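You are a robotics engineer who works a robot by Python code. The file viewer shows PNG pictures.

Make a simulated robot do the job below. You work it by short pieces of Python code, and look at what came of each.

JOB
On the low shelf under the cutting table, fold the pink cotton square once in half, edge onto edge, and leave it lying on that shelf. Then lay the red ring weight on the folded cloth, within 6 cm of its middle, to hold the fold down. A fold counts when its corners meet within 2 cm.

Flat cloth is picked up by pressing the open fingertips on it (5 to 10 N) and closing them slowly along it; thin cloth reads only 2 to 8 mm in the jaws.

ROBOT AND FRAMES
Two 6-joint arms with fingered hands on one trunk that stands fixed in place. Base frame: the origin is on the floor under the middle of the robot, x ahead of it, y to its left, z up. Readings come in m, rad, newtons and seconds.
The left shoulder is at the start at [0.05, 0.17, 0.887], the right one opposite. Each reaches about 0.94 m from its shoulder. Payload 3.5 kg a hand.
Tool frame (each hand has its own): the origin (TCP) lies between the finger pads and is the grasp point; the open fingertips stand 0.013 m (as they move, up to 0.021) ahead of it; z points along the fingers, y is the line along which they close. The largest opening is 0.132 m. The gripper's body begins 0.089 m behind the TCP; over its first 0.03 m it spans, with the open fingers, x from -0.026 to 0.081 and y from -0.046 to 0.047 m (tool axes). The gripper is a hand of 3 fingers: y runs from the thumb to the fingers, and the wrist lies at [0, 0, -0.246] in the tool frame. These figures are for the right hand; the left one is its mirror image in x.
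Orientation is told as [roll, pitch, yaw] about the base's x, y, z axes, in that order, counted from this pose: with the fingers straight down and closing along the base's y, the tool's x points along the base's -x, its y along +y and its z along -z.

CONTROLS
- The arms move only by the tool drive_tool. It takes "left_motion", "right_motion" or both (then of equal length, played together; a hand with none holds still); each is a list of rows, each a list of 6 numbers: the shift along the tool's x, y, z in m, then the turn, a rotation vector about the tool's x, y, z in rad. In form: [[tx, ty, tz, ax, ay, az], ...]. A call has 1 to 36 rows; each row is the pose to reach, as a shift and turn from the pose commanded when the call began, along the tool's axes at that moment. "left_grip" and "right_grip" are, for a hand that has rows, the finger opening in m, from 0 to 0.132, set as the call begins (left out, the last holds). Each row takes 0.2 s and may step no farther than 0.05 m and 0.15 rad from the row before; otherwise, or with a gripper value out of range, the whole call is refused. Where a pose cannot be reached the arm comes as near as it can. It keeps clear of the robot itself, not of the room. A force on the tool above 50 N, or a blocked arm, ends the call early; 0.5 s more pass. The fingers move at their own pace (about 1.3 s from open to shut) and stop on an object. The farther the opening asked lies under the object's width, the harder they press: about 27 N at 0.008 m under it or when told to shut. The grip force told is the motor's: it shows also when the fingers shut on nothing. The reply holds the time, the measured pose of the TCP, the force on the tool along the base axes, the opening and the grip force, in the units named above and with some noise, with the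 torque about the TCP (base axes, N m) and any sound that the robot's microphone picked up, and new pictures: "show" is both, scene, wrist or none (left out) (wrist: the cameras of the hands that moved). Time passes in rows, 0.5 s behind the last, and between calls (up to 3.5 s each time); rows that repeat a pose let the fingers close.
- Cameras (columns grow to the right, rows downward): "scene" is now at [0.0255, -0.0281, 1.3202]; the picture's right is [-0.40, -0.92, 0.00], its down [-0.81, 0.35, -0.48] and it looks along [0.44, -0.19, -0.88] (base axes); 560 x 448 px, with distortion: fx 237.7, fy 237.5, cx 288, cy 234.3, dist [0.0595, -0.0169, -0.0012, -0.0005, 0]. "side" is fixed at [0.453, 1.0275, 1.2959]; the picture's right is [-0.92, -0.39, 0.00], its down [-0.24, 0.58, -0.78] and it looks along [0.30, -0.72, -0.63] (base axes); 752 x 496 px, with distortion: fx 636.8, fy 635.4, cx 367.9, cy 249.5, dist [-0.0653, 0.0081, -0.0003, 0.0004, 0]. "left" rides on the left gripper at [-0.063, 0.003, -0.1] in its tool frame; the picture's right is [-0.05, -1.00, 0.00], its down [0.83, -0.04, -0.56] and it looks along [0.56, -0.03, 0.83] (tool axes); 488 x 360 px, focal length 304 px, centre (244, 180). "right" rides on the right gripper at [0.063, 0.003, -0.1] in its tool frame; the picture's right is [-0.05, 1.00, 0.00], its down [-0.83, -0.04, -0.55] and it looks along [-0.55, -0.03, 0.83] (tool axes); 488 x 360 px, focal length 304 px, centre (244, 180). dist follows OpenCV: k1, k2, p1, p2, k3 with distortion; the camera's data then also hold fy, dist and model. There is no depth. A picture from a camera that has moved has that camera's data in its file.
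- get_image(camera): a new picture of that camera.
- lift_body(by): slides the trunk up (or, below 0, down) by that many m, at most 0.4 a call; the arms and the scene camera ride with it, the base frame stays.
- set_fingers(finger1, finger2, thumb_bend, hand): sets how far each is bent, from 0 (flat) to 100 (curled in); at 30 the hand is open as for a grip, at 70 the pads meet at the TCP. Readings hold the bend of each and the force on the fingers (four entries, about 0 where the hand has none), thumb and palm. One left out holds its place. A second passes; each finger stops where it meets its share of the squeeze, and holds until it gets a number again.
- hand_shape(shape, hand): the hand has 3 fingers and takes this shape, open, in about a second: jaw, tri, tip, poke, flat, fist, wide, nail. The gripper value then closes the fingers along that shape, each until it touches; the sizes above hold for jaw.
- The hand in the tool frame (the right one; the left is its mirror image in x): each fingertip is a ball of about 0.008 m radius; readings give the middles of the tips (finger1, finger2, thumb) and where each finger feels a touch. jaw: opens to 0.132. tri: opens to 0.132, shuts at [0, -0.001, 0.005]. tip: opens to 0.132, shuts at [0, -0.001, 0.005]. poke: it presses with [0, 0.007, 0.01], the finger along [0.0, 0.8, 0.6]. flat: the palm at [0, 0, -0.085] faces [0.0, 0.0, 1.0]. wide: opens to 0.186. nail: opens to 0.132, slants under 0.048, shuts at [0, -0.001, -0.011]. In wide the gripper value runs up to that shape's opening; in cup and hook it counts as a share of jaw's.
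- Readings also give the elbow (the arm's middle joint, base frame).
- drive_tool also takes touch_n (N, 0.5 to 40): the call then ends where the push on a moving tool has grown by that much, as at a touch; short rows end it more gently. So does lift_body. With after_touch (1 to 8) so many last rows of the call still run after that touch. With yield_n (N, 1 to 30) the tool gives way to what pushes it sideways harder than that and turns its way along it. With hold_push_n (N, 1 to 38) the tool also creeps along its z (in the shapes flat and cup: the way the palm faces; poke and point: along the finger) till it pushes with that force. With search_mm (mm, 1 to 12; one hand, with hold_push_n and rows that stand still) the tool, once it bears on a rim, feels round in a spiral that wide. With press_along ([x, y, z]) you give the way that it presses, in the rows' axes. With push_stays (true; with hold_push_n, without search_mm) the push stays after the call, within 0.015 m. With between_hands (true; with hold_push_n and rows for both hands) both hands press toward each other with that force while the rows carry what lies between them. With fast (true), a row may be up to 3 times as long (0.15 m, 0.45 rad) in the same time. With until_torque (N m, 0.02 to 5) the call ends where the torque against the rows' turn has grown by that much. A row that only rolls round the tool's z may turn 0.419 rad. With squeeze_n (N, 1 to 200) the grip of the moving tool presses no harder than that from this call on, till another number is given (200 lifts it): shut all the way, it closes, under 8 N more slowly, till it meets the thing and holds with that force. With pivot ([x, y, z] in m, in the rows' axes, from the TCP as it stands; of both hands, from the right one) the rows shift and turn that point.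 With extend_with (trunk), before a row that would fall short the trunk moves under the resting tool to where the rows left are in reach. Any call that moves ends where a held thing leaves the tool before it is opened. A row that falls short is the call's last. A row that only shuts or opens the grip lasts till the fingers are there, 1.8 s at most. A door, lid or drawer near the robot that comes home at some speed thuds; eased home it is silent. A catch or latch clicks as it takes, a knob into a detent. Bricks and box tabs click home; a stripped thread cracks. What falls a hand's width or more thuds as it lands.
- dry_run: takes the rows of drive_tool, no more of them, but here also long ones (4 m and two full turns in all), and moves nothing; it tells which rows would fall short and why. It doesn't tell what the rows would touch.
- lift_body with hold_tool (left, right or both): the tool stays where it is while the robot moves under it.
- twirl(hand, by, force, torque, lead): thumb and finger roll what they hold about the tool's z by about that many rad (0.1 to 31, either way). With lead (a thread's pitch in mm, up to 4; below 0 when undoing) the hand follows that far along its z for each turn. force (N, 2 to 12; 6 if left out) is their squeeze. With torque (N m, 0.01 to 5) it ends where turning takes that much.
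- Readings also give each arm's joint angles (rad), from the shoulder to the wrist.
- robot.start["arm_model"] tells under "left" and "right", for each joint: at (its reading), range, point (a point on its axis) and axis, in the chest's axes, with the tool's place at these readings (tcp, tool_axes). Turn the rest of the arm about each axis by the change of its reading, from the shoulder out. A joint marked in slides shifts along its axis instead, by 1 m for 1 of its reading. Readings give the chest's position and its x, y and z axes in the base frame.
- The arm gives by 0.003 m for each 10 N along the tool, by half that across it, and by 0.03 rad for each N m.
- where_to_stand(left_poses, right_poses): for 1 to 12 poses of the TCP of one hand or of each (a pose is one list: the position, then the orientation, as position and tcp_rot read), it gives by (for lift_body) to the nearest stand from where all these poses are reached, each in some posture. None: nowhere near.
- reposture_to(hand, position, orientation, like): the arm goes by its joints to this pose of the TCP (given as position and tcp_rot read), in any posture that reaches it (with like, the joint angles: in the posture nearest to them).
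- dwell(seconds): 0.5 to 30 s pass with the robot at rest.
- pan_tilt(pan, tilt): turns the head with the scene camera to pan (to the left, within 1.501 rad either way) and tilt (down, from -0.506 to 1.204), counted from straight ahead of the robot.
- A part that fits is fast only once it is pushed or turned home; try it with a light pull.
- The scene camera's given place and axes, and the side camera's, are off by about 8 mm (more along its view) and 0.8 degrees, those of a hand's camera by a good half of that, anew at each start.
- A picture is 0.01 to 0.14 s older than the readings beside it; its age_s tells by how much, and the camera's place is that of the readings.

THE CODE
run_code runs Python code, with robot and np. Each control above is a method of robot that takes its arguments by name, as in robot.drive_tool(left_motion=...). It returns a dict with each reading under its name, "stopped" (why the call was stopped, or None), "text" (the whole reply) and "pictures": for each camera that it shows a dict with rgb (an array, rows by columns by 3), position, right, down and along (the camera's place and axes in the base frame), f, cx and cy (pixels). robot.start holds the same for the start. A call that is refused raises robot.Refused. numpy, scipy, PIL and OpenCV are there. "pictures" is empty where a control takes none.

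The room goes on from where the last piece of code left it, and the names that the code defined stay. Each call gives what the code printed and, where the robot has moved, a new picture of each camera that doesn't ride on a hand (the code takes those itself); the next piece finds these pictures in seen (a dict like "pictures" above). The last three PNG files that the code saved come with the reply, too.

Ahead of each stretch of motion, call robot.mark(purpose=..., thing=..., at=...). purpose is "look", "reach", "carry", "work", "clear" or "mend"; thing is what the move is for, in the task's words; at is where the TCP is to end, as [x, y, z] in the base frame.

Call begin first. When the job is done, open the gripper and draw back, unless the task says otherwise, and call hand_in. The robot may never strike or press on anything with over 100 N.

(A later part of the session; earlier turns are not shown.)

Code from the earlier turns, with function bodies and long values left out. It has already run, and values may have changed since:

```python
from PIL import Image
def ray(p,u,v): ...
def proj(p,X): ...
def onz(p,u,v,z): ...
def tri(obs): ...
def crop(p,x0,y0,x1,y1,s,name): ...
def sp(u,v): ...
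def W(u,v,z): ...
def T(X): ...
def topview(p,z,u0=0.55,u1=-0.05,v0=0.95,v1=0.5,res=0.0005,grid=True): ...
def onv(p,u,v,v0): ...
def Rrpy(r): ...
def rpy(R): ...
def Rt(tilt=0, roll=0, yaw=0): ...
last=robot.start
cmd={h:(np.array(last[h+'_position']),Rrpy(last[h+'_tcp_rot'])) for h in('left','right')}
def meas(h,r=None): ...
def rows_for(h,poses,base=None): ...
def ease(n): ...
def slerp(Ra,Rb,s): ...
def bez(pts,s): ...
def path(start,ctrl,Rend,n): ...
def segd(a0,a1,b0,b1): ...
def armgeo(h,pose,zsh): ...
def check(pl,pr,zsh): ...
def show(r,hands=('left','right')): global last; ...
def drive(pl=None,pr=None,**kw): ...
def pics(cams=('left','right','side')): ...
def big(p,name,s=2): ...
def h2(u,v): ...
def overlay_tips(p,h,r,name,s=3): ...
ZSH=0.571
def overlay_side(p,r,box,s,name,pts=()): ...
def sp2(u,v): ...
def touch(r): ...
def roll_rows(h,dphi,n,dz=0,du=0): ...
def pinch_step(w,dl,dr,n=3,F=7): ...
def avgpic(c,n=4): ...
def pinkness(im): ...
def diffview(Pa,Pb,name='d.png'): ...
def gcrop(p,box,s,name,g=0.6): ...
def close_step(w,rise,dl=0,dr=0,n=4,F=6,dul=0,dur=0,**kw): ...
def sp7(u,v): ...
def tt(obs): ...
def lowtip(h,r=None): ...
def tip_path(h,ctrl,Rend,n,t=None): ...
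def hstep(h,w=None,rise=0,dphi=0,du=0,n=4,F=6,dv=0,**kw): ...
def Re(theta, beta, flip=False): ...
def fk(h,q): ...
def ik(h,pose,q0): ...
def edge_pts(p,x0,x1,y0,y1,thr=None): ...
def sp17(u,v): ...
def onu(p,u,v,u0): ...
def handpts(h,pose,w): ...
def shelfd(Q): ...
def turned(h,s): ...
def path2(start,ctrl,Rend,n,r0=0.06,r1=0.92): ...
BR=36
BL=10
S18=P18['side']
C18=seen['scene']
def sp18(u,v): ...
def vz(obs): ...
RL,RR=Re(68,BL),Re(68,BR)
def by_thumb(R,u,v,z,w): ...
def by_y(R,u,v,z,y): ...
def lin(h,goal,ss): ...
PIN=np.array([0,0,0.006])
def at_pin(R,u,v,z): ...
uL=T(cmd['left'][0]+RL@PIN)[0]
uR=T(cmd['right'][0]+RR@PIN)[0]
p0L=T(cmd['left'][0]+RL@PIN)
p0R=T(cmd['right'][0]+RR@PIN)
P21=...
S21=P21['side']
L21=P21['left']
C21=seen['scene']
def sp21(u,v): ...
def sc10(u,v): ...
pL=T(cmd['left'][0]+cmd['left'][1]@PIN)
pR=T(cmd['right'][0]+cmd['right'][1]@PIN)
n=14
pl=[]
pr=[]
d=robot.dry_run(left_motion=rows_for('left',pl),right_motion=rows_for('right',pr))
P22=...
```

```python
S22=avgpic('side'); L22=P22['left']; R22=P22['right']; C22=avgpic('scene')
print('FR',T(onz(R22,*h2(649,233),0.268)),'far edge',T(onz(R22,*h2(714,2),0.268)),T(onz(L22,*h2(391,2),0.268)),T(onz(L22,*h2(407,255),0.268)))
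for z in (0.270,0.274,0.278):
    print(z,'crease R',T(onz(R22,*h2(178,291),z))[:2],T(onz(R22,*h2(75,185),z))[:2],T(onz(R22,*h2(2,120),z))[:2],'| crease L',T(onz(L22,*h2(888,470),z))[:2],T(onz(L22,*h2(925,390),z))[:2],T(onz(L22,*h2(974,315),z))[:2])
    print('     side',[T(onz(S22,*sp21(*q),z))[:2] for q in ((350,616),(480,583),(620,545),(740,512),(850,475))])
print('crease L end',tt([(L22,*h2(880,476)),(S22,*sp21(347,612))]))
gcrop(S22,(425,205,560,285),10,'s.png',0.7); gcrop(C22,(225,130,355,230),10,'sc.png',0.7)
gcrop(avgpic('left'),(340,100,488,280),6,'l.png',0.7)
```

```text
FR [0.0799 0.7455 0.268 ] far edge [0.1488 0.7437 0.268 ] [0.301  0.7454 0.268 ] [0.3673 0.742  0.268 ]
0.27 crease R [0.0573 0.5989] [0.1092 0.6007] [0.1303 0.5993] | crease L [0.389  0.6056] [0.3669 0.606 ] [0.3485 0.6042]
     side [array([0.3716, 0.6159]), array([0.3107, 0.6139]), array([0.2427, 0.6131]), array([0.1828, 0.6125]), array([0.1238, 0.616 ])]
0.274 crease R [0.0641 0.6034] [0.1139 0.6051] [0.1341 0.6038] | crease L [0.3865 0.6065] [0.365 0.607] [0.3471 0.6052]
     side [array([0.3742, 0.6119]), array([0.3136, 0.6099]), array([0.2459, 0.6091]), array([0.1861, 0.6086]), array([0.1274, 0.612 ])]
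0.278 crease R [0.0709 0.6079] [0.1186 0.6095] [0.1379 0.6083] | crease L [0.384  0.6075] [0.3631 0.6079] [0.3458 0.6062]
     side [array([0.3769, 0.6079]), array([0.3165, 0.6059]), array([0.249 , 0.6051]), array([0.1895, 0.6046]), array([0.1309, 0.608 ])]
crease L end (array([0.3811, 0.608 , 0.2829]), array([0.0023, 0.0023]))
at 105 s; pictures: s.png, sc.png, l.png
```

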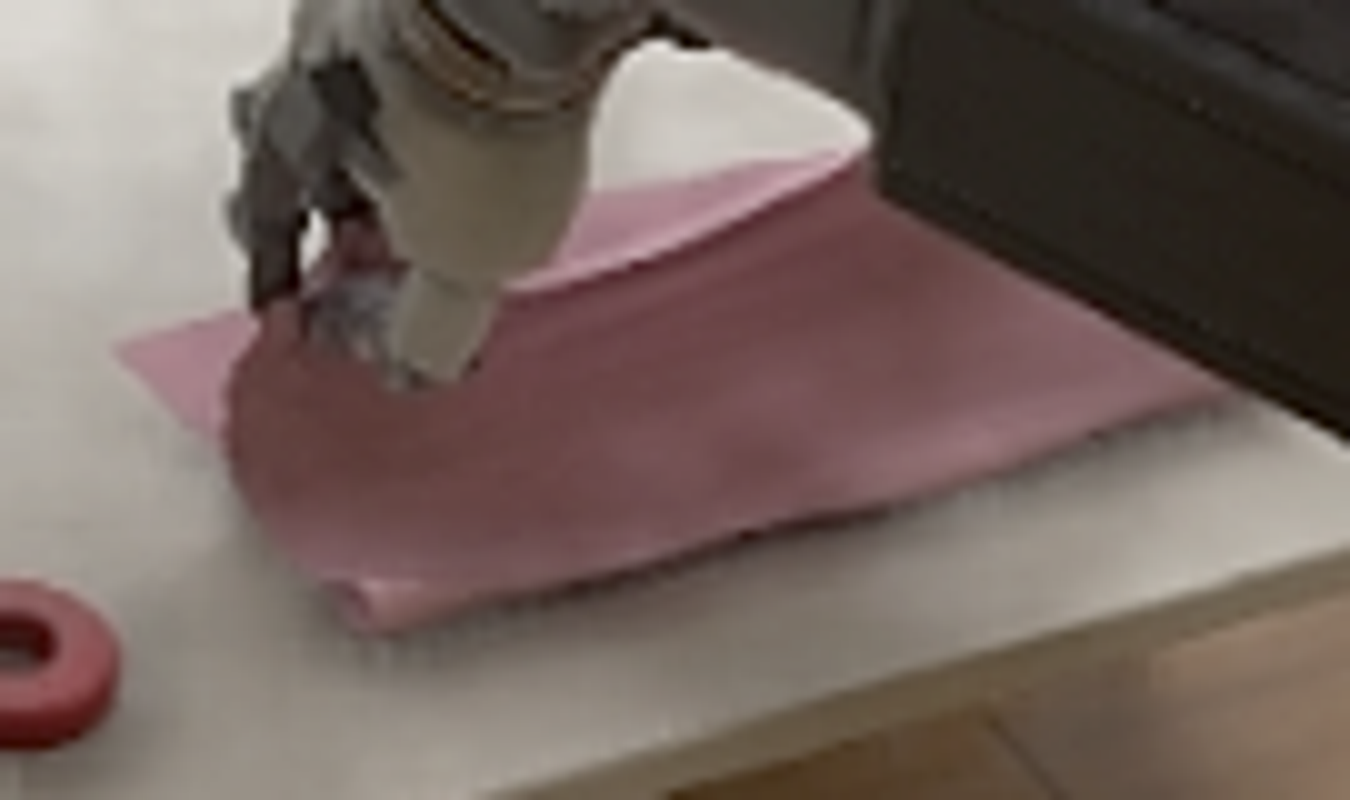

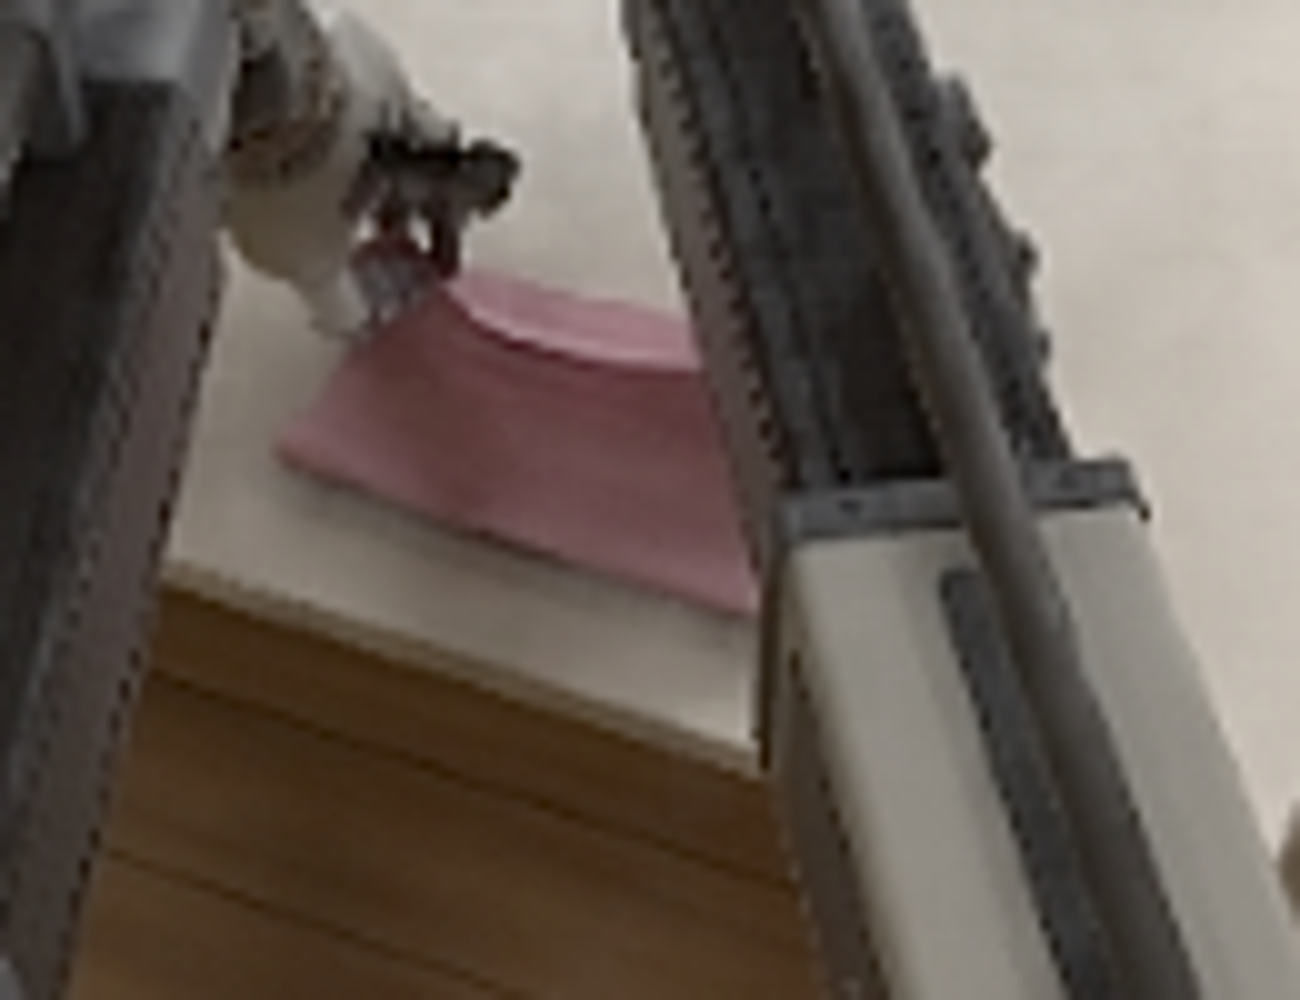

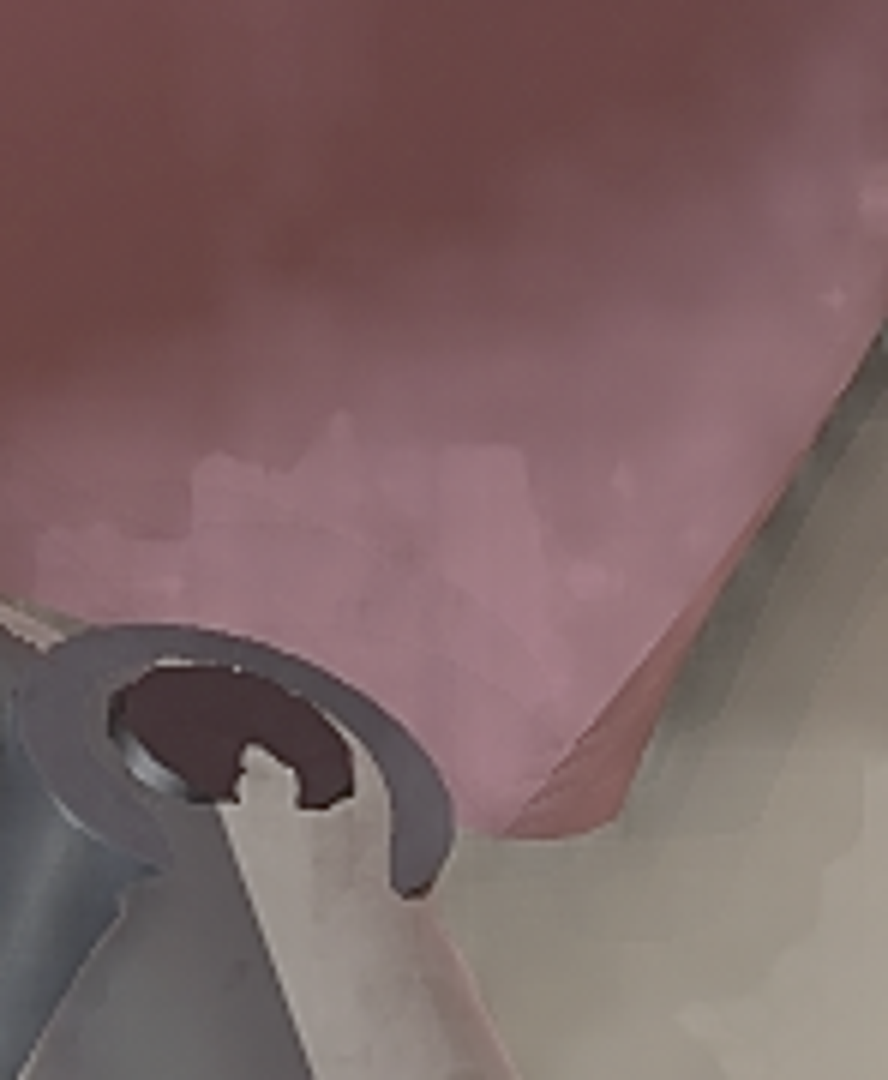

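```python
def s10(u,v): return (425+(u+0.5)/10-0.5,205+(v+0.5)/10-0.5)
pts=[(272,312),(243,350),(226,400),(229,455),(250,505),(285,550),(320,578),(350,590),(372,612),(372,632)]
for u0 in (0.378,0.384):
    Q=np.array([onu(S22,*s10(*q),u0)[1:] for q in pts]); print(u0,np.round(Q,3).tolist(),'len',np.linalg.norm(np.diff(Q,axis=0),axis=1).sum())
print('left corner tip',[onu(L22,*h2(553,513),u0) for u0 in (0.375,0.38,0.385)])
print('right corner tip',[onu(R22,*h2(470,467),u0) for u0 in (0.085,0.09,0.095)])
print('right top side edge',[onu(R22,*h2(*q),0.08) for q in ((178,291),(215,272),(270,250),(340,244))])
print('tip (earlier side view)',tt([(L21,*h2(526,528)),(C21,*sc10(140,260))]))
print('pins',T(meas('left')[0]+meas('left')[1]@PIN),T(meas('right')[0]+meas('right')[1]@PIN))
```

```text
0.378 [[0.673, 0.33], [0.685, 0.31], [0.691, 0.289], [0.686, 0.274], [0.674, 0.267], [0.655, 0.267], [0.637, 0.271], [0.623, 0.278], [0.612, 0.28], [0.611, 0.274]] len 0.14457512664933786
0.384 [[0.663, 0.339], [0.675, 0.318], [0.681, 0.298], [0.677, 0.283], [0.664, 0.277], [0.646, 0.276], [0.628, 0.28], [0.614, 0.288], [0.603, 0.289], [0.602, 0.283]] len 0.14327823981268203
left corner tip [array([0.375 , 0.6628, 0.3377]), array([0.38  , 0.6644, 0.3327]), array([0.385 , 0.666 , 0.3277])]
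right corner tip [array([0.085 , 0.6969, 0.3349]), array([0.09  , 0.6973, 0.3361]), array([0.095 , 0.6977, 0.3373])]
right top side edge [array([0.08  , 0.6139, 0.2833]), array([0.08  , 0.6233, 0.2774]), array([0.08  , 0.6381, 0.2705]), array([0.08  , 0.6583, 0.2691])]
tip (earlier side view) (array([0.3439, 0.491 , 0.4466]), array([0.0035, 0.0035]))
pins [0.3574 0.691  0.3137] [0.112  0.7034 0.3113]
at 105 s; pictures: none, as the robot has not moved
```

```python
for h in('left','right'): cmd[h]=meas(h,last)
gl=at_pin(Re(30,3),0.357,0.696,0.296); gr=at_pin(Re(-2,32),0.108,0.709,0.295)
print(check(gl,gr,ZSH))
ss=ease(5)
robot.mark(purpose='work',thing='pink cotton square',at=list(map(float,gr[0])))
r=drive(lin('left',gl,ss),lin('right',gr,ss)); show(r); touch(r)
P23=pics(); big(P23['left'],'l.png'); big(P23['right'],'r.png'); gcrop(P23['side'],(425,205,560,285),10,'s.png',0.7)
```

```text
left L=0.692 apron=0.113 leg=0.364 | right L=0.652 apron=0.100 leg=0.126 | arms 0.174
t 106.5 stopped None chest [0.0006, -0.0008, 0.5705]
left uvz [0.3557 0.6925 0.3016] cmd err [-0.0016 -0.0005  0.0004] roterr [0.0051 0.0035 0.0032] F [0.4243 0.     0.3   ] Tq [ 0.0071 -0.0354  0.    ] w 0.0 gf 5.9 ff [0.1, 0.0, 0.1, 0.0, 0.1, 0.0]
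    tips [[(0.3428), (0.7012), (0.3007)], [(0.367), (0.6998), (0.2966)], [(0.3559), (0.6907), (0.2952)]] tool [[-0.0126, 0.007, 0.0057], [0.0117, 0.0038, 0.0074], [0.0005, -0.0048, 0.0046]]
right uvz [0.1111 0.7096 0.3008] cmd err [-0.0001  0.0004  0.0007] roterr [ 0.0058 -0.001   0.0078] F [ 0.5657 -0.4243 -0.7   ] Tq [-0.0141  0.0283  0.03  ] w 0.0001 gf 3.3 ff [0.0, 0.0, 0.1, 0.0, 0.0, 0.0]
    tips [[(0.1177), (0.713), (0.2892)], [(0.0967), (0.7151), (0.3007)], [(0.1081), (0.7031), (0.2971)]] tool [[0.0117, 0.0039, 0.0062], [-0.0123, 0.0054, 0.0076], [-0.0004, -0.0063, 0.0049]]
at 108 s; pictures: scene, side, l.png, r.png, s.png
```

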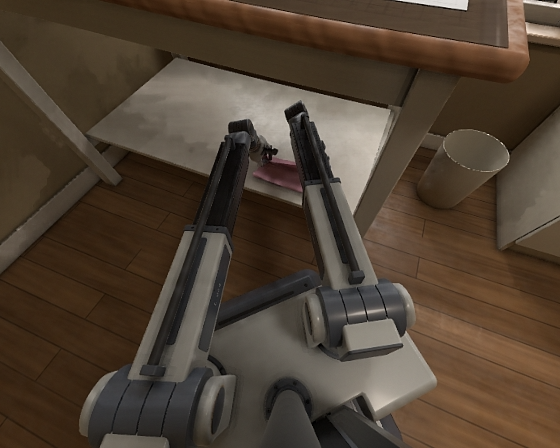

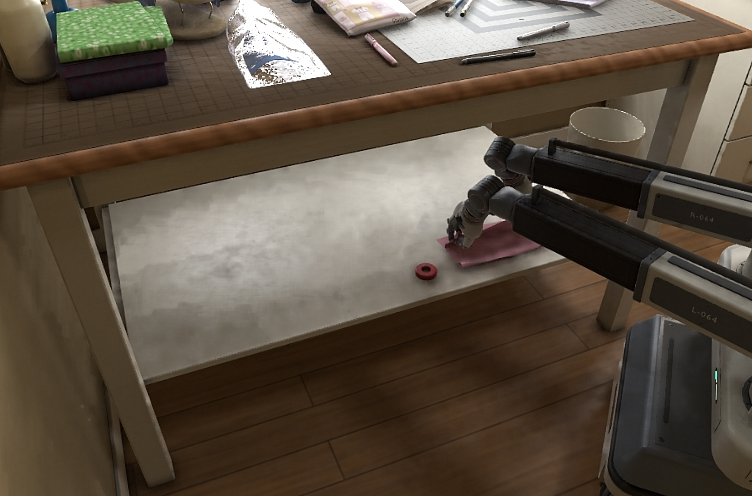

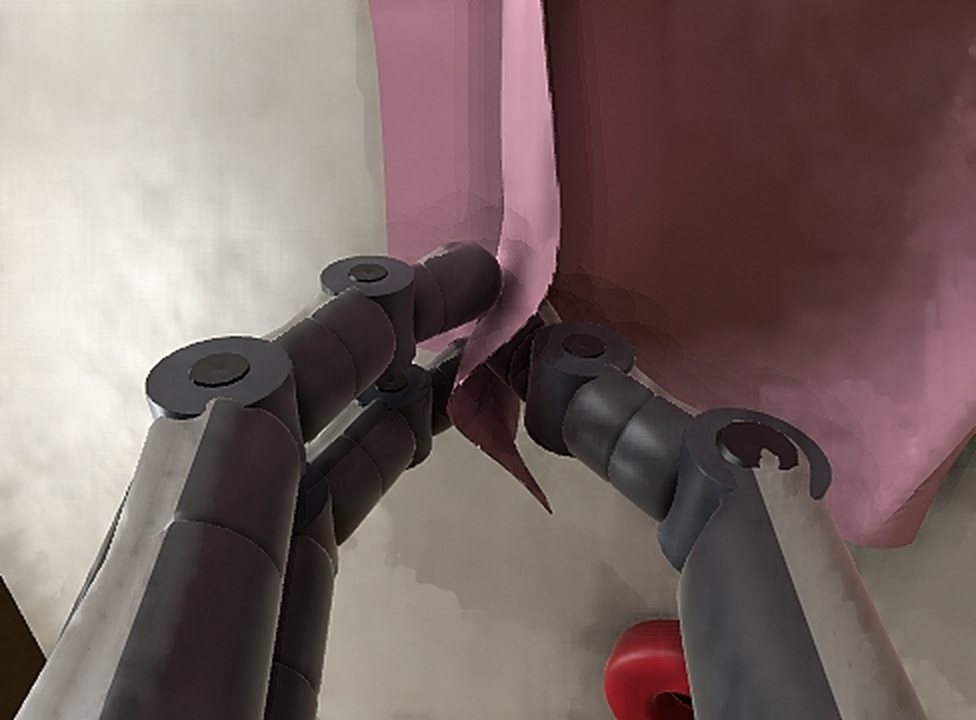

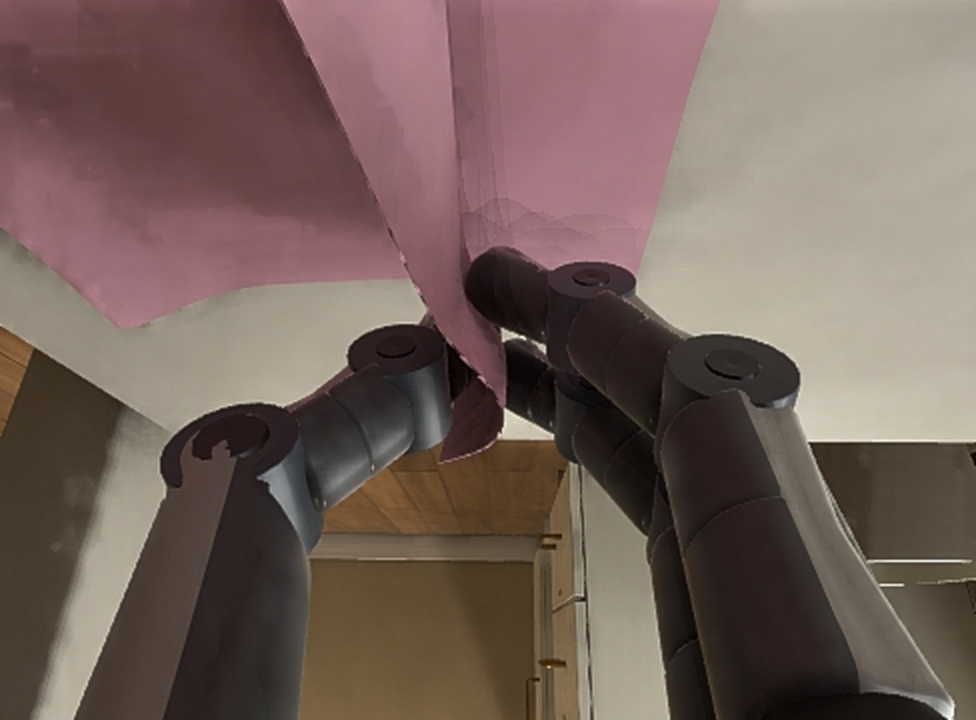

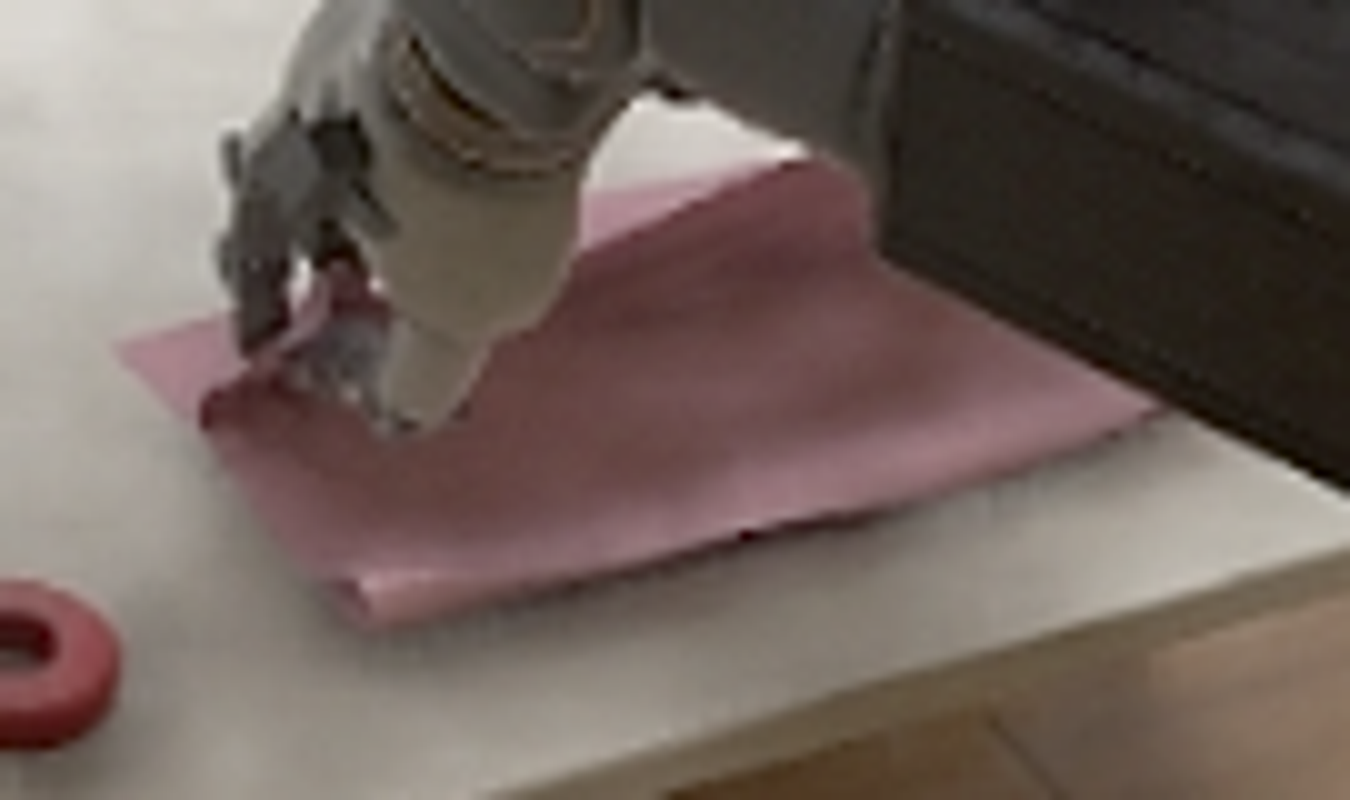

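```python
for h in('left','right'): cmd[h]=meas(h,last)
ys=[-0.013,-0.026,-0.034,-0.034,-0.034,-0.034,-0.034,-0.034]
vL=[0.691,0.692,0.694,0.699,0.705,0.711,0.716,0.719]; thL=[31,33,35,37,39,41.5,43.5,45]
vR=[0.703,0.704,0.706,0.711,0.717,0.723,0.728,0.731]; thR=[1,5,9,13,17,21,24,26]
pl=[by_y(Re(t,3),0.356,v,0.298,y) for t,v,y in zip(thL,vL,ys)]
pr=[by_y(Re(t,32),0.108,v,0.298,y) for t,v,y in zip(thR,vR,ys)]
for a,b in zip(pl,pr): print(check(a,b,ZSH))
robot.mark(purpose='clear',thing='pink cotton square',at=list(map(float,pr[-1][0])))
r=drive(pl,pr,left_grip=0.05,right_grip=0.05); show(r); touch(r)
P24=pics(); big(P24['left'],'l.png'); big(P24['right'],'r.png'); gcrop(P24['side'],(425,205,560,285),10,'s.png',0.7)
```

```text
left L=0.694 apron=0.109 leg=0.363 | right L=0.648 apron=0.099 leg=0.127 | arms 0.168
left L=0.698 apron=0.106 leg=0.362 | right L=0.647 apron=0.098 leg=0.127 | arms 0.164
left L=0.699 apron=0.106 leg=0.362 | right L=0.642 apron=0.098 leg=0.128 | arms 0.159
left L=0.696 apron=0.109 leg=0.362 | right L=0.634 apron=0.099 leg=0.130 | arms 0.155
left L=0.695 apron=0.113 leg=0.362 | right L=0.626 apron=0.100 leg=0.133 | arms 0.152
left L=0.693 apron=0.118 leg=0.363 | right L=0.619 apron=0.103 leg=0.135 | arms 0.149
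left L=0.691 apron=0.123 leg=0.364 | right L=0.615 apron=0.104 leg=0.136 | arms 0.147
left L=0.689 apron=0.126 leg=0.364 | right L=0.611 apron=0.106 leg=0.137 | arms 0.146
t 110.3 stopped None chest [0.0006, -0.0008, 0.5705]
left uvz [0.3561 0.7402 0.3243] cmd err [-0.0001 -0.     -0.0006] roterr [-0.0071  0.0058  0.0045] F [-0.0707 -0.2121  0.5   ] Tq [-0.0071 -0.0071 -0.01  ] w 0.05 gf 0.1 ff [0.0, 0.1, 0.0, 0.0, 0.1, 0.0]
    tips [[(0.3442), (0.7665), (0.3439)], [(0.3673), (0.7672), (0.344)], [(0.3554), (0.7187), (0.2969)]] tool [[-0.0116, 0.0324, 0.0055], [0.0115, 0.033, 0.0049], [-0.0006, -0.0346, 0.0039]]
right uvz [0.1089 0.7593 0.3172] cmd err [-0.0012 -0.0008  0.0012] roterr [ 0.0006 -0.0025 -0.0034] F [ 0.495  -1.2021 -0.9   ] Tq [-0.0212  0.0354 -0.01  ] w 0.0497 gf 0.0 ff [0.0, 0.1, 0.0, 0.0, 0.0, 0.0]
    tips [[(0.1166), (0.7939), (0.3228)], [(0.0959), (0.7876), (0.3337)], [(0.1077), (0.7305), (0.2988)]] tool [[0.012, 0.0335, 0.0044], [-0.0123, 0.0327, 0.0048], [0.001, -0.0339, 0.004]]
at 110 s; pictures: scene, side, l.png, r.png, s.png
```

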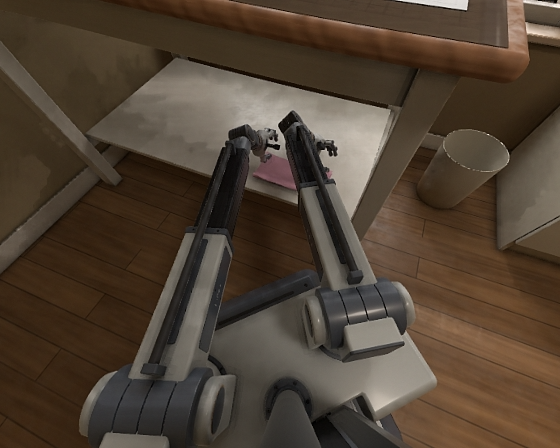

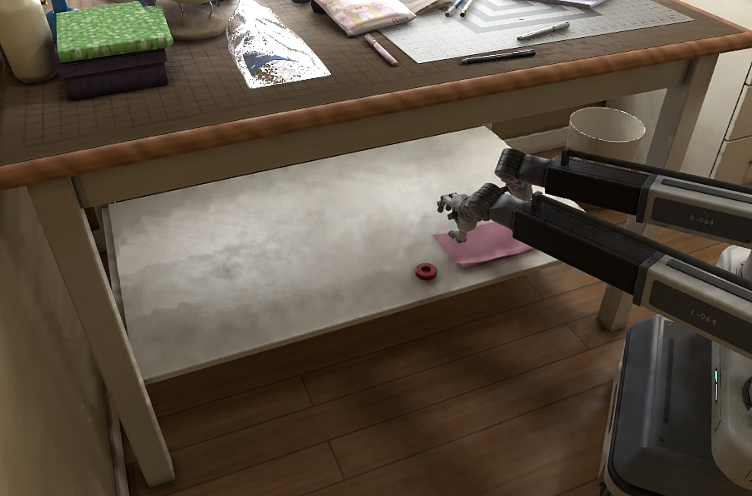

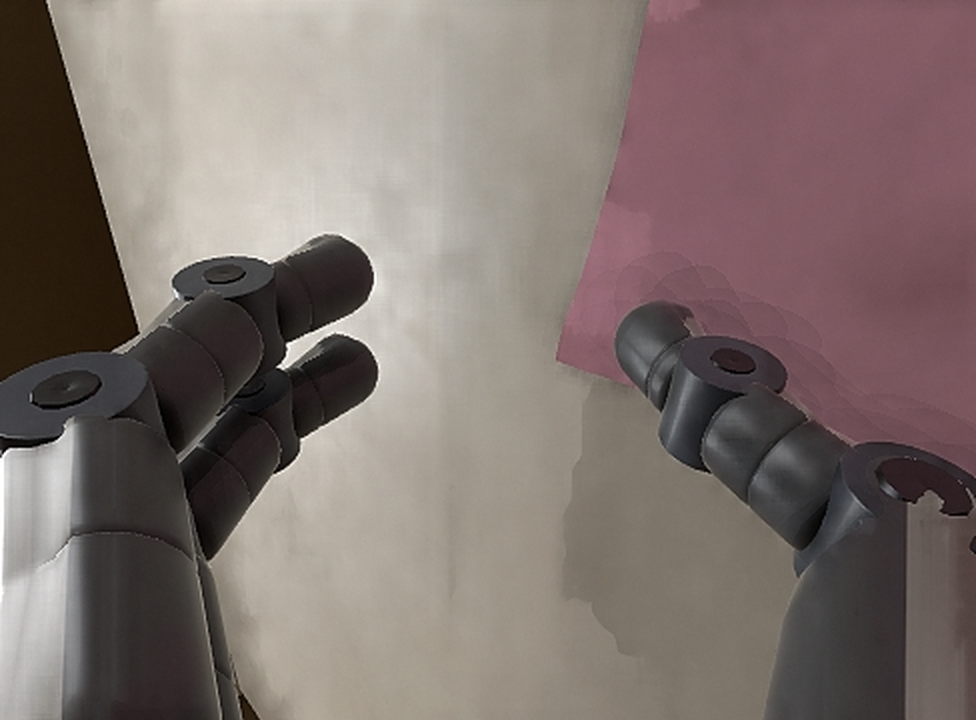

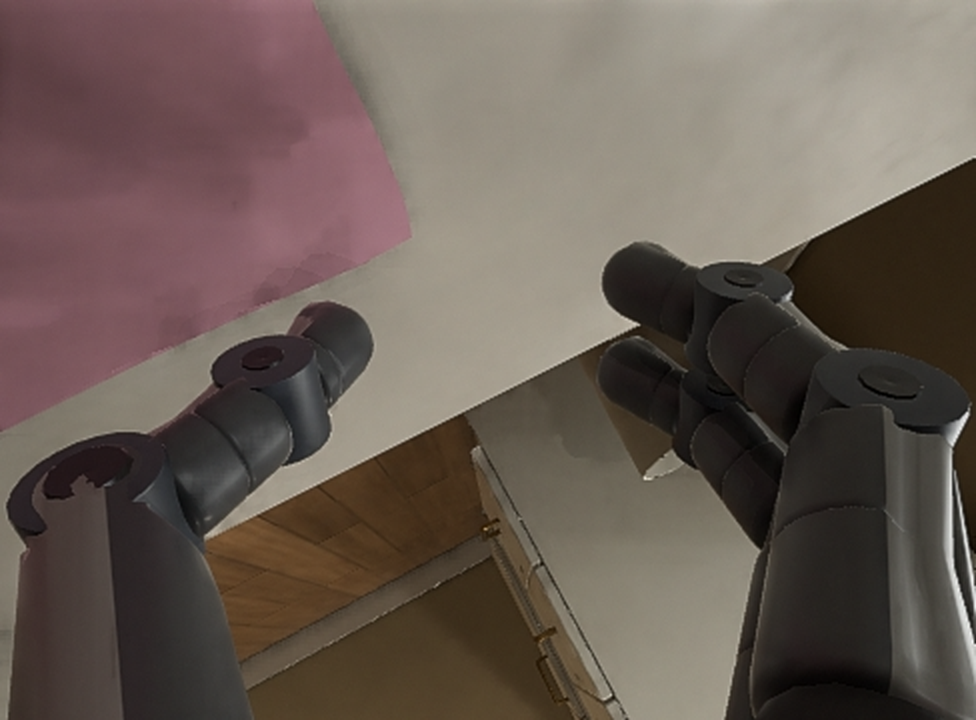

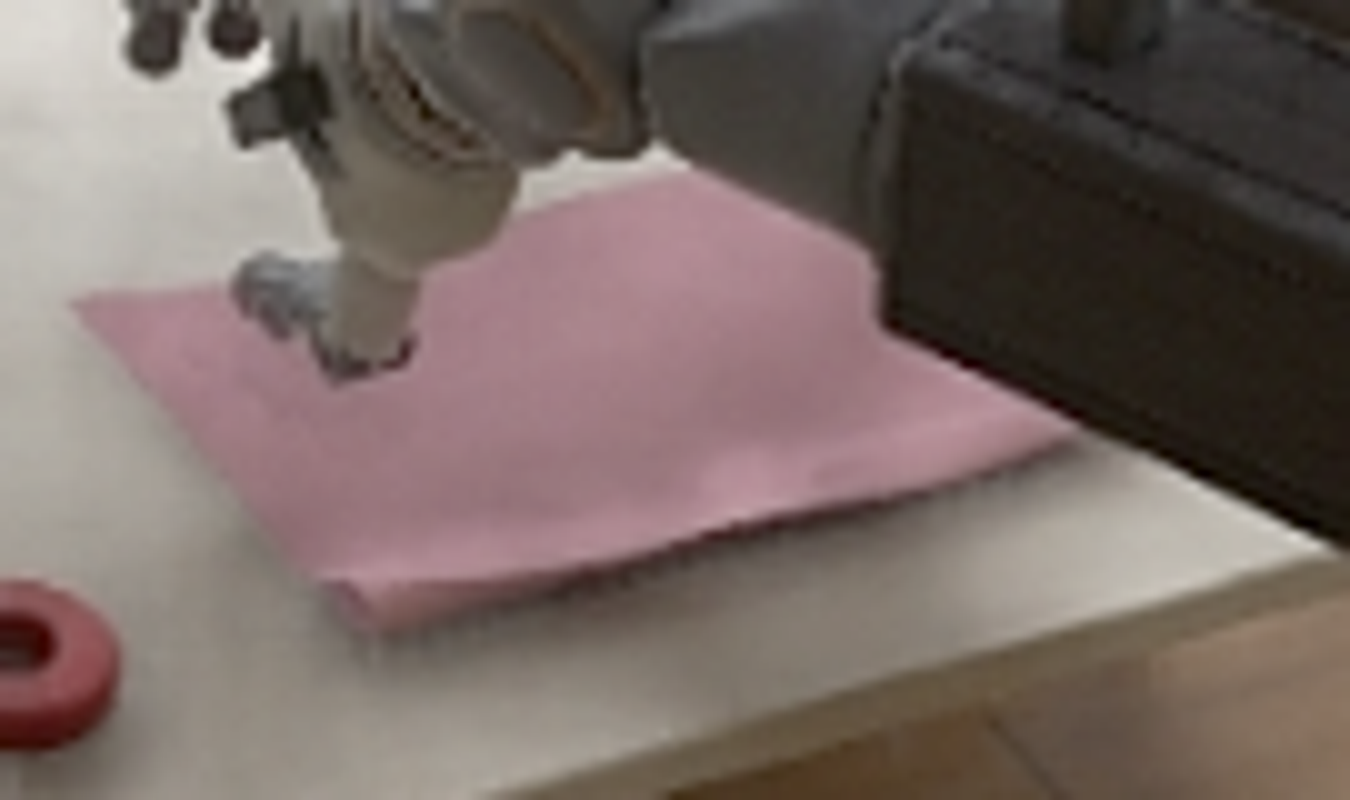

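```python
S24=avgpic('side'); L24=P24['left']; R24=P24['right']
print('lower FL (before)',T(onz(S22,*s10(112,348),0.268)),'left cam',T(onz(L21,*h2(173,239),0.268)),'lower FR',T(onz(R22,*h2(649,233),0.268)))
print('top L',tt([(S24,*s10(70,303)),(L24,*h2(556,359))]))
for z in (0.268,0.271,0.274):
    print(z,'topL side',T(onz(S24,*s10(70,303),z))[:2],'left cam',T(onz(L24,*h2(556,359),z))[:2],T(onz(L24,*h2(610,180),z))[:2],T(onz(L24,*h2(648,2),z))[:2],'| topR',T(onz(R24,*h2(412,237),z))[:2],T(onz(R24,*h2(375,125),z))[:2],T(onz(R24,*h2(315,2),z))[:2])
print('lower far edge L (P22,P23)',T(onz(L22,*h2(391,2),0.268))[:2],T(onz(L22,*h2(407,255),0.268))[:2],T(onz(P23['left'],*h2(368,2),0.268))[:2],T(onz(P23['left'],*h2(387,255),0.268))[:2])
print('lower far edge R (P22,P23)',T(onz(R22,*h2(714,2),0.268))[:2],T(onz(P23['right'],*h2(718,2),0.268))[:2],T(onz(P23['right'],*h2(640,272),0.268))[:2])
a=topview(S22,0.269,0.45,0.03,0.82,0.54,grid=False); b=topview(S24,0.269,0.45,0.03,0.82,0.54,grid=False)
Image.fromarray(np.clip(np.dstack([pinkness(a),pinkness(b),pinkness(b)])*700,0,255).astype(np.uint8)).save('d.png')
a=topview(L24,0.270,0.43,0.25,0.80,0.66,res=0.0003); b=topview(R24,0.270,0.22,0.04,0.80,0.66,res=0.0003)
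Image.fromarray(np.clip(np.hstack([a[:,:595],b[:,:595]])*1.3,0,255).astype(np.uint8)).save('t.png')
```

```text
lower FL (before) [0.3813 0.7447 0.268 ] left cam [0.3884 0.7401 0.268 ] lower FR [0.0799 0.7455 0.268 ]
top L (array([0.3873, 0.7582, 0.2751]), array([0., 0.]))
0.268 topL side [0.3827 0.7663] left cam [0.3924 0.7634] [0.3357 0.7538] [0.2972 0.7511] | topR [0.0811 0.7609] [0.1213 0.7595] [0.1499 0.7555]
0.271 topL side [0.3846 0.7629] left cam [0.3902 0.7612] [0.3348 0.7518] [0.2972 0.7492] | topR [0.0852 0.7602] [0.1242 0.7589] [0.1519 0.755 ]
0.274 topL side [0.3866 0.7595] left cam [0.3881 0.759 ] [0.3339 0.7499] [0.2972 0.7473] | topR [0.0893 0.7596] [0.1271 0.7583] [0.1539 0.7545]
lower far edge L (P22,P23) [0.301  0.7454] [0.3673 0.742 ] [0.2999 0.7454] [0.3597 0.7424]
lower far edge R (P22,P23) [0.1488 0.7437] [0.156  0.7429] [0.0822 0.7454]
at 110 s; pictures: d.png, t.png
```

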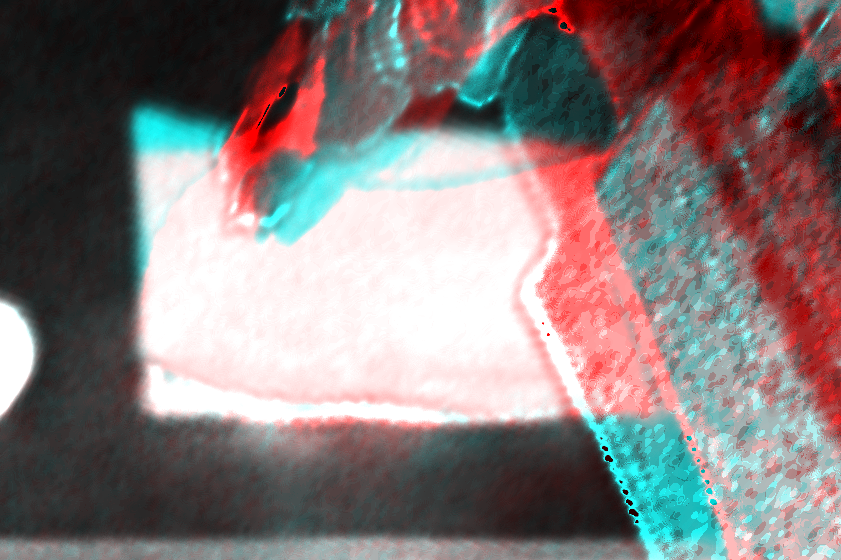

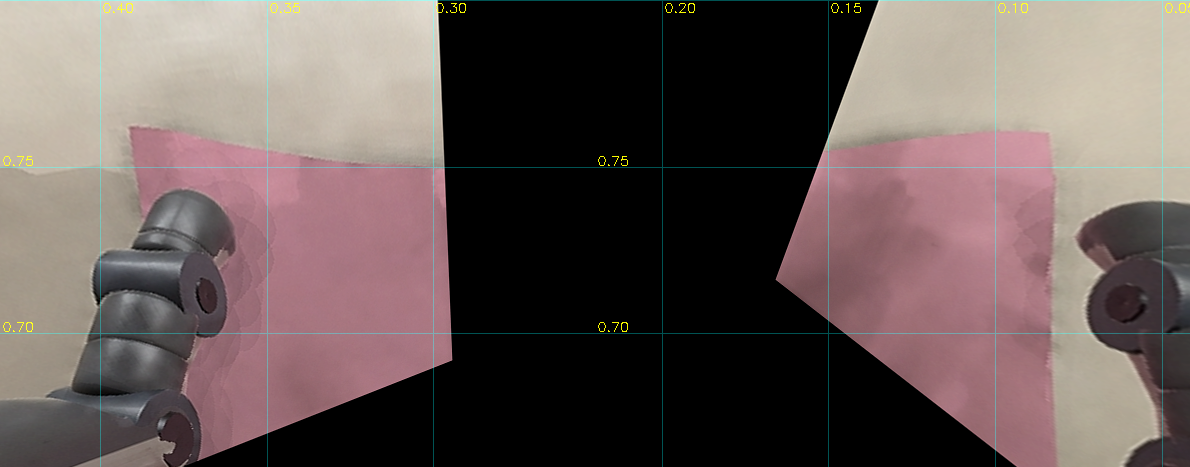

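```python
for h in('left','right'): cmd[h]=meas(h,last)
tL=np.array(last['left_fingertips'][2]); tR=np.array(last['right_fingertips'][2])
RLm,RRm=Re(22,3),Re(18,27)
n=9
pl=tip_path('left',[W(0.35,0.69,0.305),W(0.338,0.634,0.308),W(0.338,0.632,0.286)],RLm,n,t=tL)
pr=tip_path('right',[W(0.115,0.695,0.305),W(0.128,0.634,0.308),W(0.128,0.632,0.286)],RRm,n,t=tR)
def by_tip(R,t,u,v,z): return (W(u,v,z)-R@t,R)
for s,z in ((0.0,0.2825),(0.15,0.2815),(0.4,0.2815),(0.65,0.2815),(0.87,0.2815),(1,0.2815)):
    pl.append(by_tip(RLm,tL,0.338,0.631-0.019*s,z)); pr.append(by_tip(RRm,tR,0.128,0.631-0.015*s,z))
for a,b in zip(pl,pr): print(check(a,b,ZSH))
robot.mark(purpose='mend',thing='pink cotton square',at=list(map(float,pr[-1][0])))
r=drive(pl,pr); show(r); touch(r)
P25=pics(); big(P25['left'],'l.png'); big(P25['right'],'r.png'); gcrop(P25['side'],(425,205,560,285),10,'s.png',0.7)
```

```text
left L=0.686 apron=0.123 leg=0.362 | right L=0.605 apron=0.104 leg=0.139 | arms 0.143
left L=0.683 apron=0.116 leg=0.362 | right L=0.597 apron=0.103 leg=0.142 | arms 0.138
left L=0.679 apron=0.109 leg=0.361 | right L=0.587 apron=0.102 leg=0.146 | arms 0.131
left L=0.675 apron=0.103 leg=0.359 | right L=0.575 apron=0.101 leg=0.150 | arms 0.124
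left L=0.672 apron=0.099 leg=0.358 | right L=0.565 apron=0.101 leg=0.154 | arms 0.118
left L=0.671 apron=0.097 leg=0.356 | right L=0.557 apron=0.102 leg=0.157 | arms 0.113
left L=0.674 apron=0.096 leg=0.354 | right L=0.552 apron=0.104 leg=0.159 | arms 0.110
left L=0.680 apron=0.097 leg=0.353 | right L=0.550 apron=0.107 leg=0.159 | arms 0.110
left L=0.685 apron=0.099 leg=0.352 | right L=0.551 apron=0.109 leg=0.158 | arms 0.110
left L=0.685 apron=0.102 leg=0.352 | right L=0.550 apron=0.111 leg=0.159 | arms 0.110
left L=0.682 apron=0.103 leg=0.352 | right L=0.549 apron=0.112 leg=0.159 | arms 0.110
left L=0.677 apron=0.103 leg=0.353 | right L=0.546 apron=0.113 leg=0.160 | arms 0.111
left L=0.673 apron=0.104 leg=0.354 | right L=0.543 apron=0.113 leg=0.162 | arms 0.111
left L=0.669 apron=0.105 leg=0.355 | right L=0.540 apron=0.114 leg=0.163 | arms 0.111
left L=0.667 apron=0.105 leg=0.356 | right L=0.538 apron=0.114 leg=0.163 | arms 0.111
t 113.7 stopped None chest [0.0005, -0.0007, 0.5705]
left uvz [0.3385 0.6423 0.2983] cmd err [-0.0003 -0.0004  0.0003] roterr [-0.0025 -0.0045 -0.002 ] F [ 1.2728 -0.7071  0.4   ] Tq [-0.0212  0.0071 -0.01  ] w 0.05 gf 0.2 ff [0.1, 0.1, 0.1, 0.1, 0.0, 0.0]
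    tips [[(0.3266), (0.6741), (0.306)], [(0.3497), (0.6749), (0.3056)], [(0.3377), (0.6117), (0.2817)]] tool [[-0.0116, 0.0324, 0.0055], [0.0115, 0.033, 0.0049], [-0.0006, -0.0346, 0.0039]]
right uvz [0.1295 0.6476 0.2948] cmd err [ 0.0005  0.0006 -0.001 ] roterr [-0.0044  0.0028 -0.0028] F [ 0.     -0.9899 -0.2   ] Tq [0.     0.0141 0.    ] w 0.0497 gf 0.0 ff [0.0, 0.1, 0.0, 0.1, 0.0, 0.0]
    tips [[(0.1381), (0.6824), (0.2964)], [(0.1162), (0.6782), (0.3062)], [(0.1287), (0.6167), (0.2804)]] tool [[0.012, 0.0335, 0.0044], [-0.0123, 0.0327, 0.0048], [0.001, -0.0339, 0.004]]
at 114 s; pictures: scene, side, l.png, r.png, s.png
```

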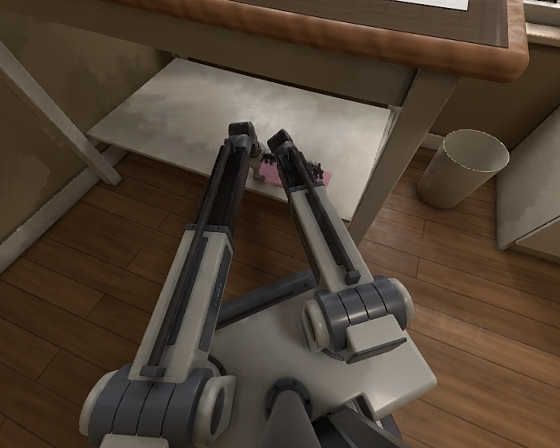

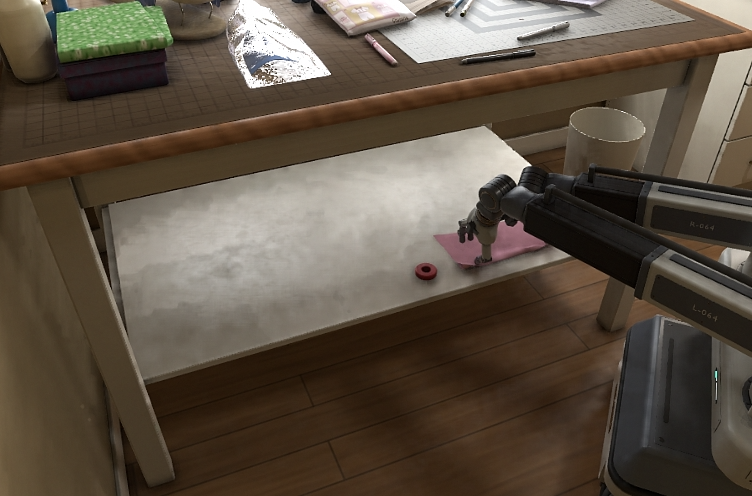

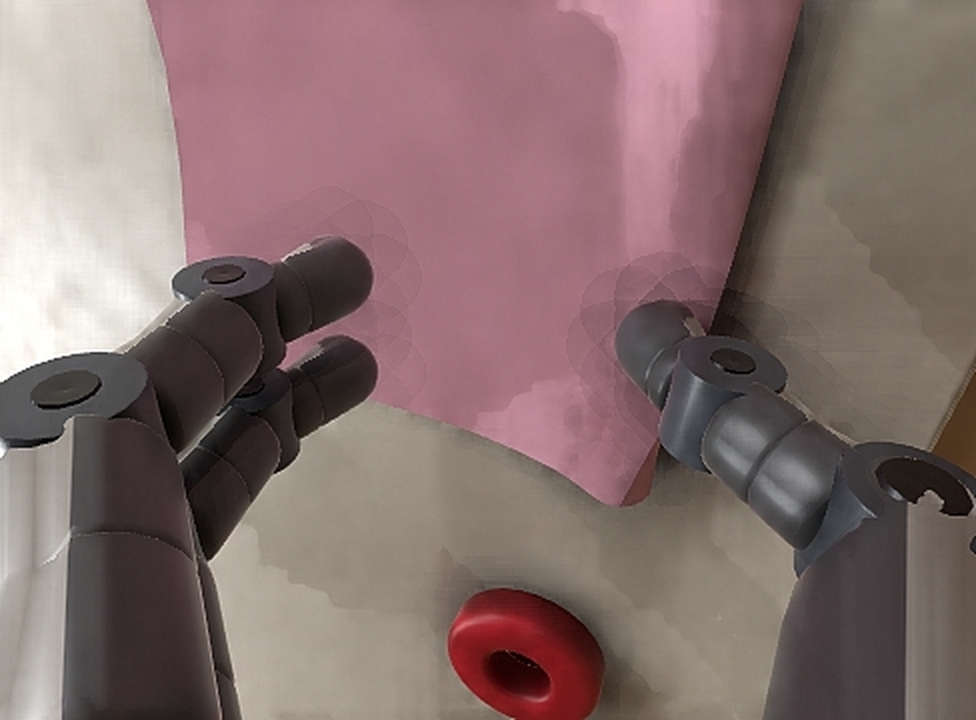

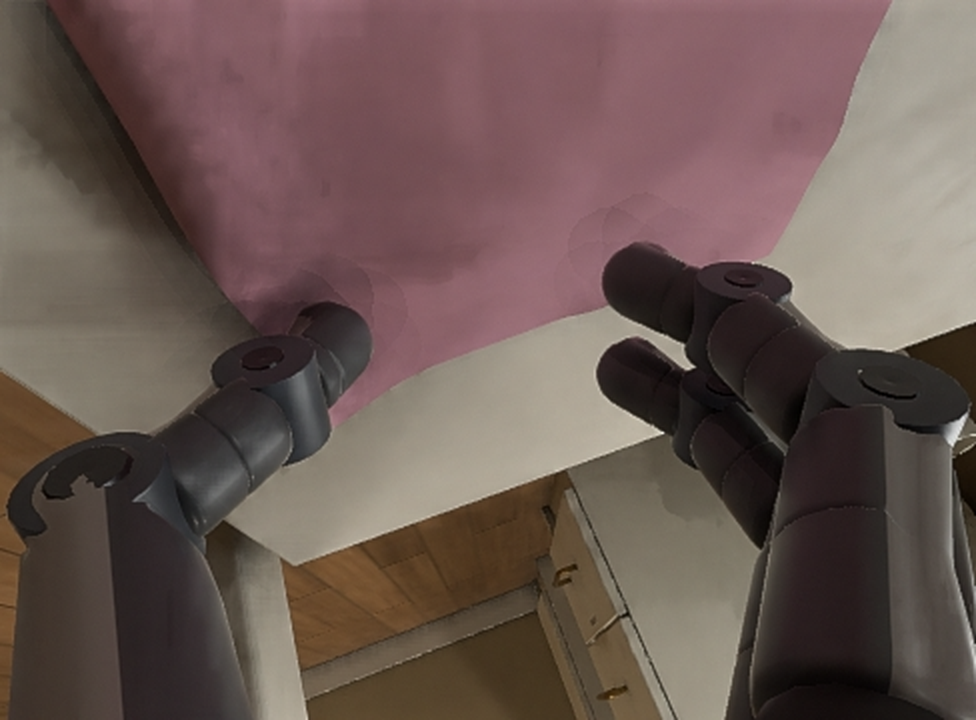

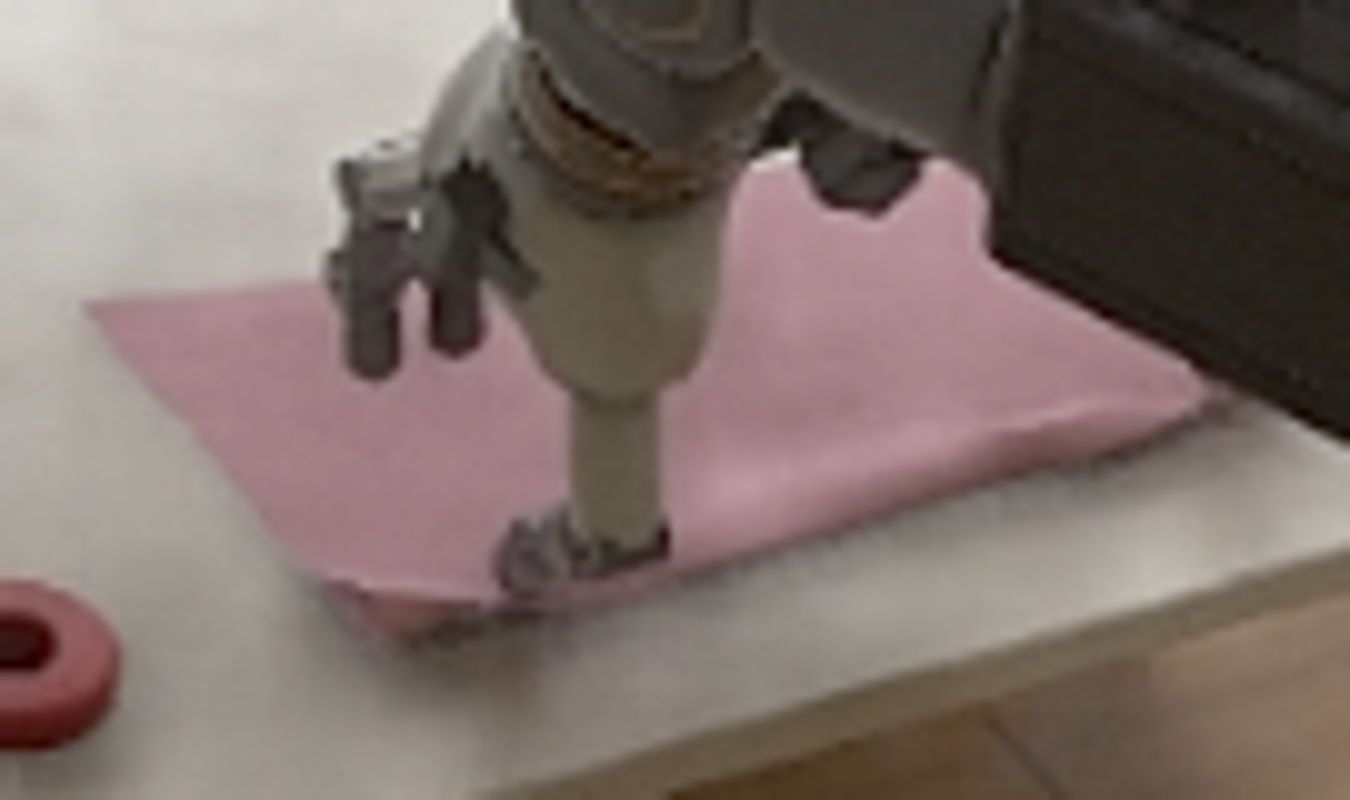

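```python
P26=pics()
print(P26.keys())
for k in P26: print(k, P26[k]['rgb'].shape)
gcrop(P26['side'],(425,205,560,285),10,'s26.png',10)
from PIL import Image
Image.fromarray(P26['left']['rgb']).resize((976,720),Image.LANCZOS).save('l26.png')
Image.fromarray(P26['right']['rgb']).resize((976,720),Image.LANCZOS).save('r26.png')
```

```text
dict_keys(['left', 'right', 'side'])
left (360, 488, 3)
right (360, 488, 3)
side (496, 752, 3)
at 114 s; pictures: s26.png, l26.png, r26.png
```

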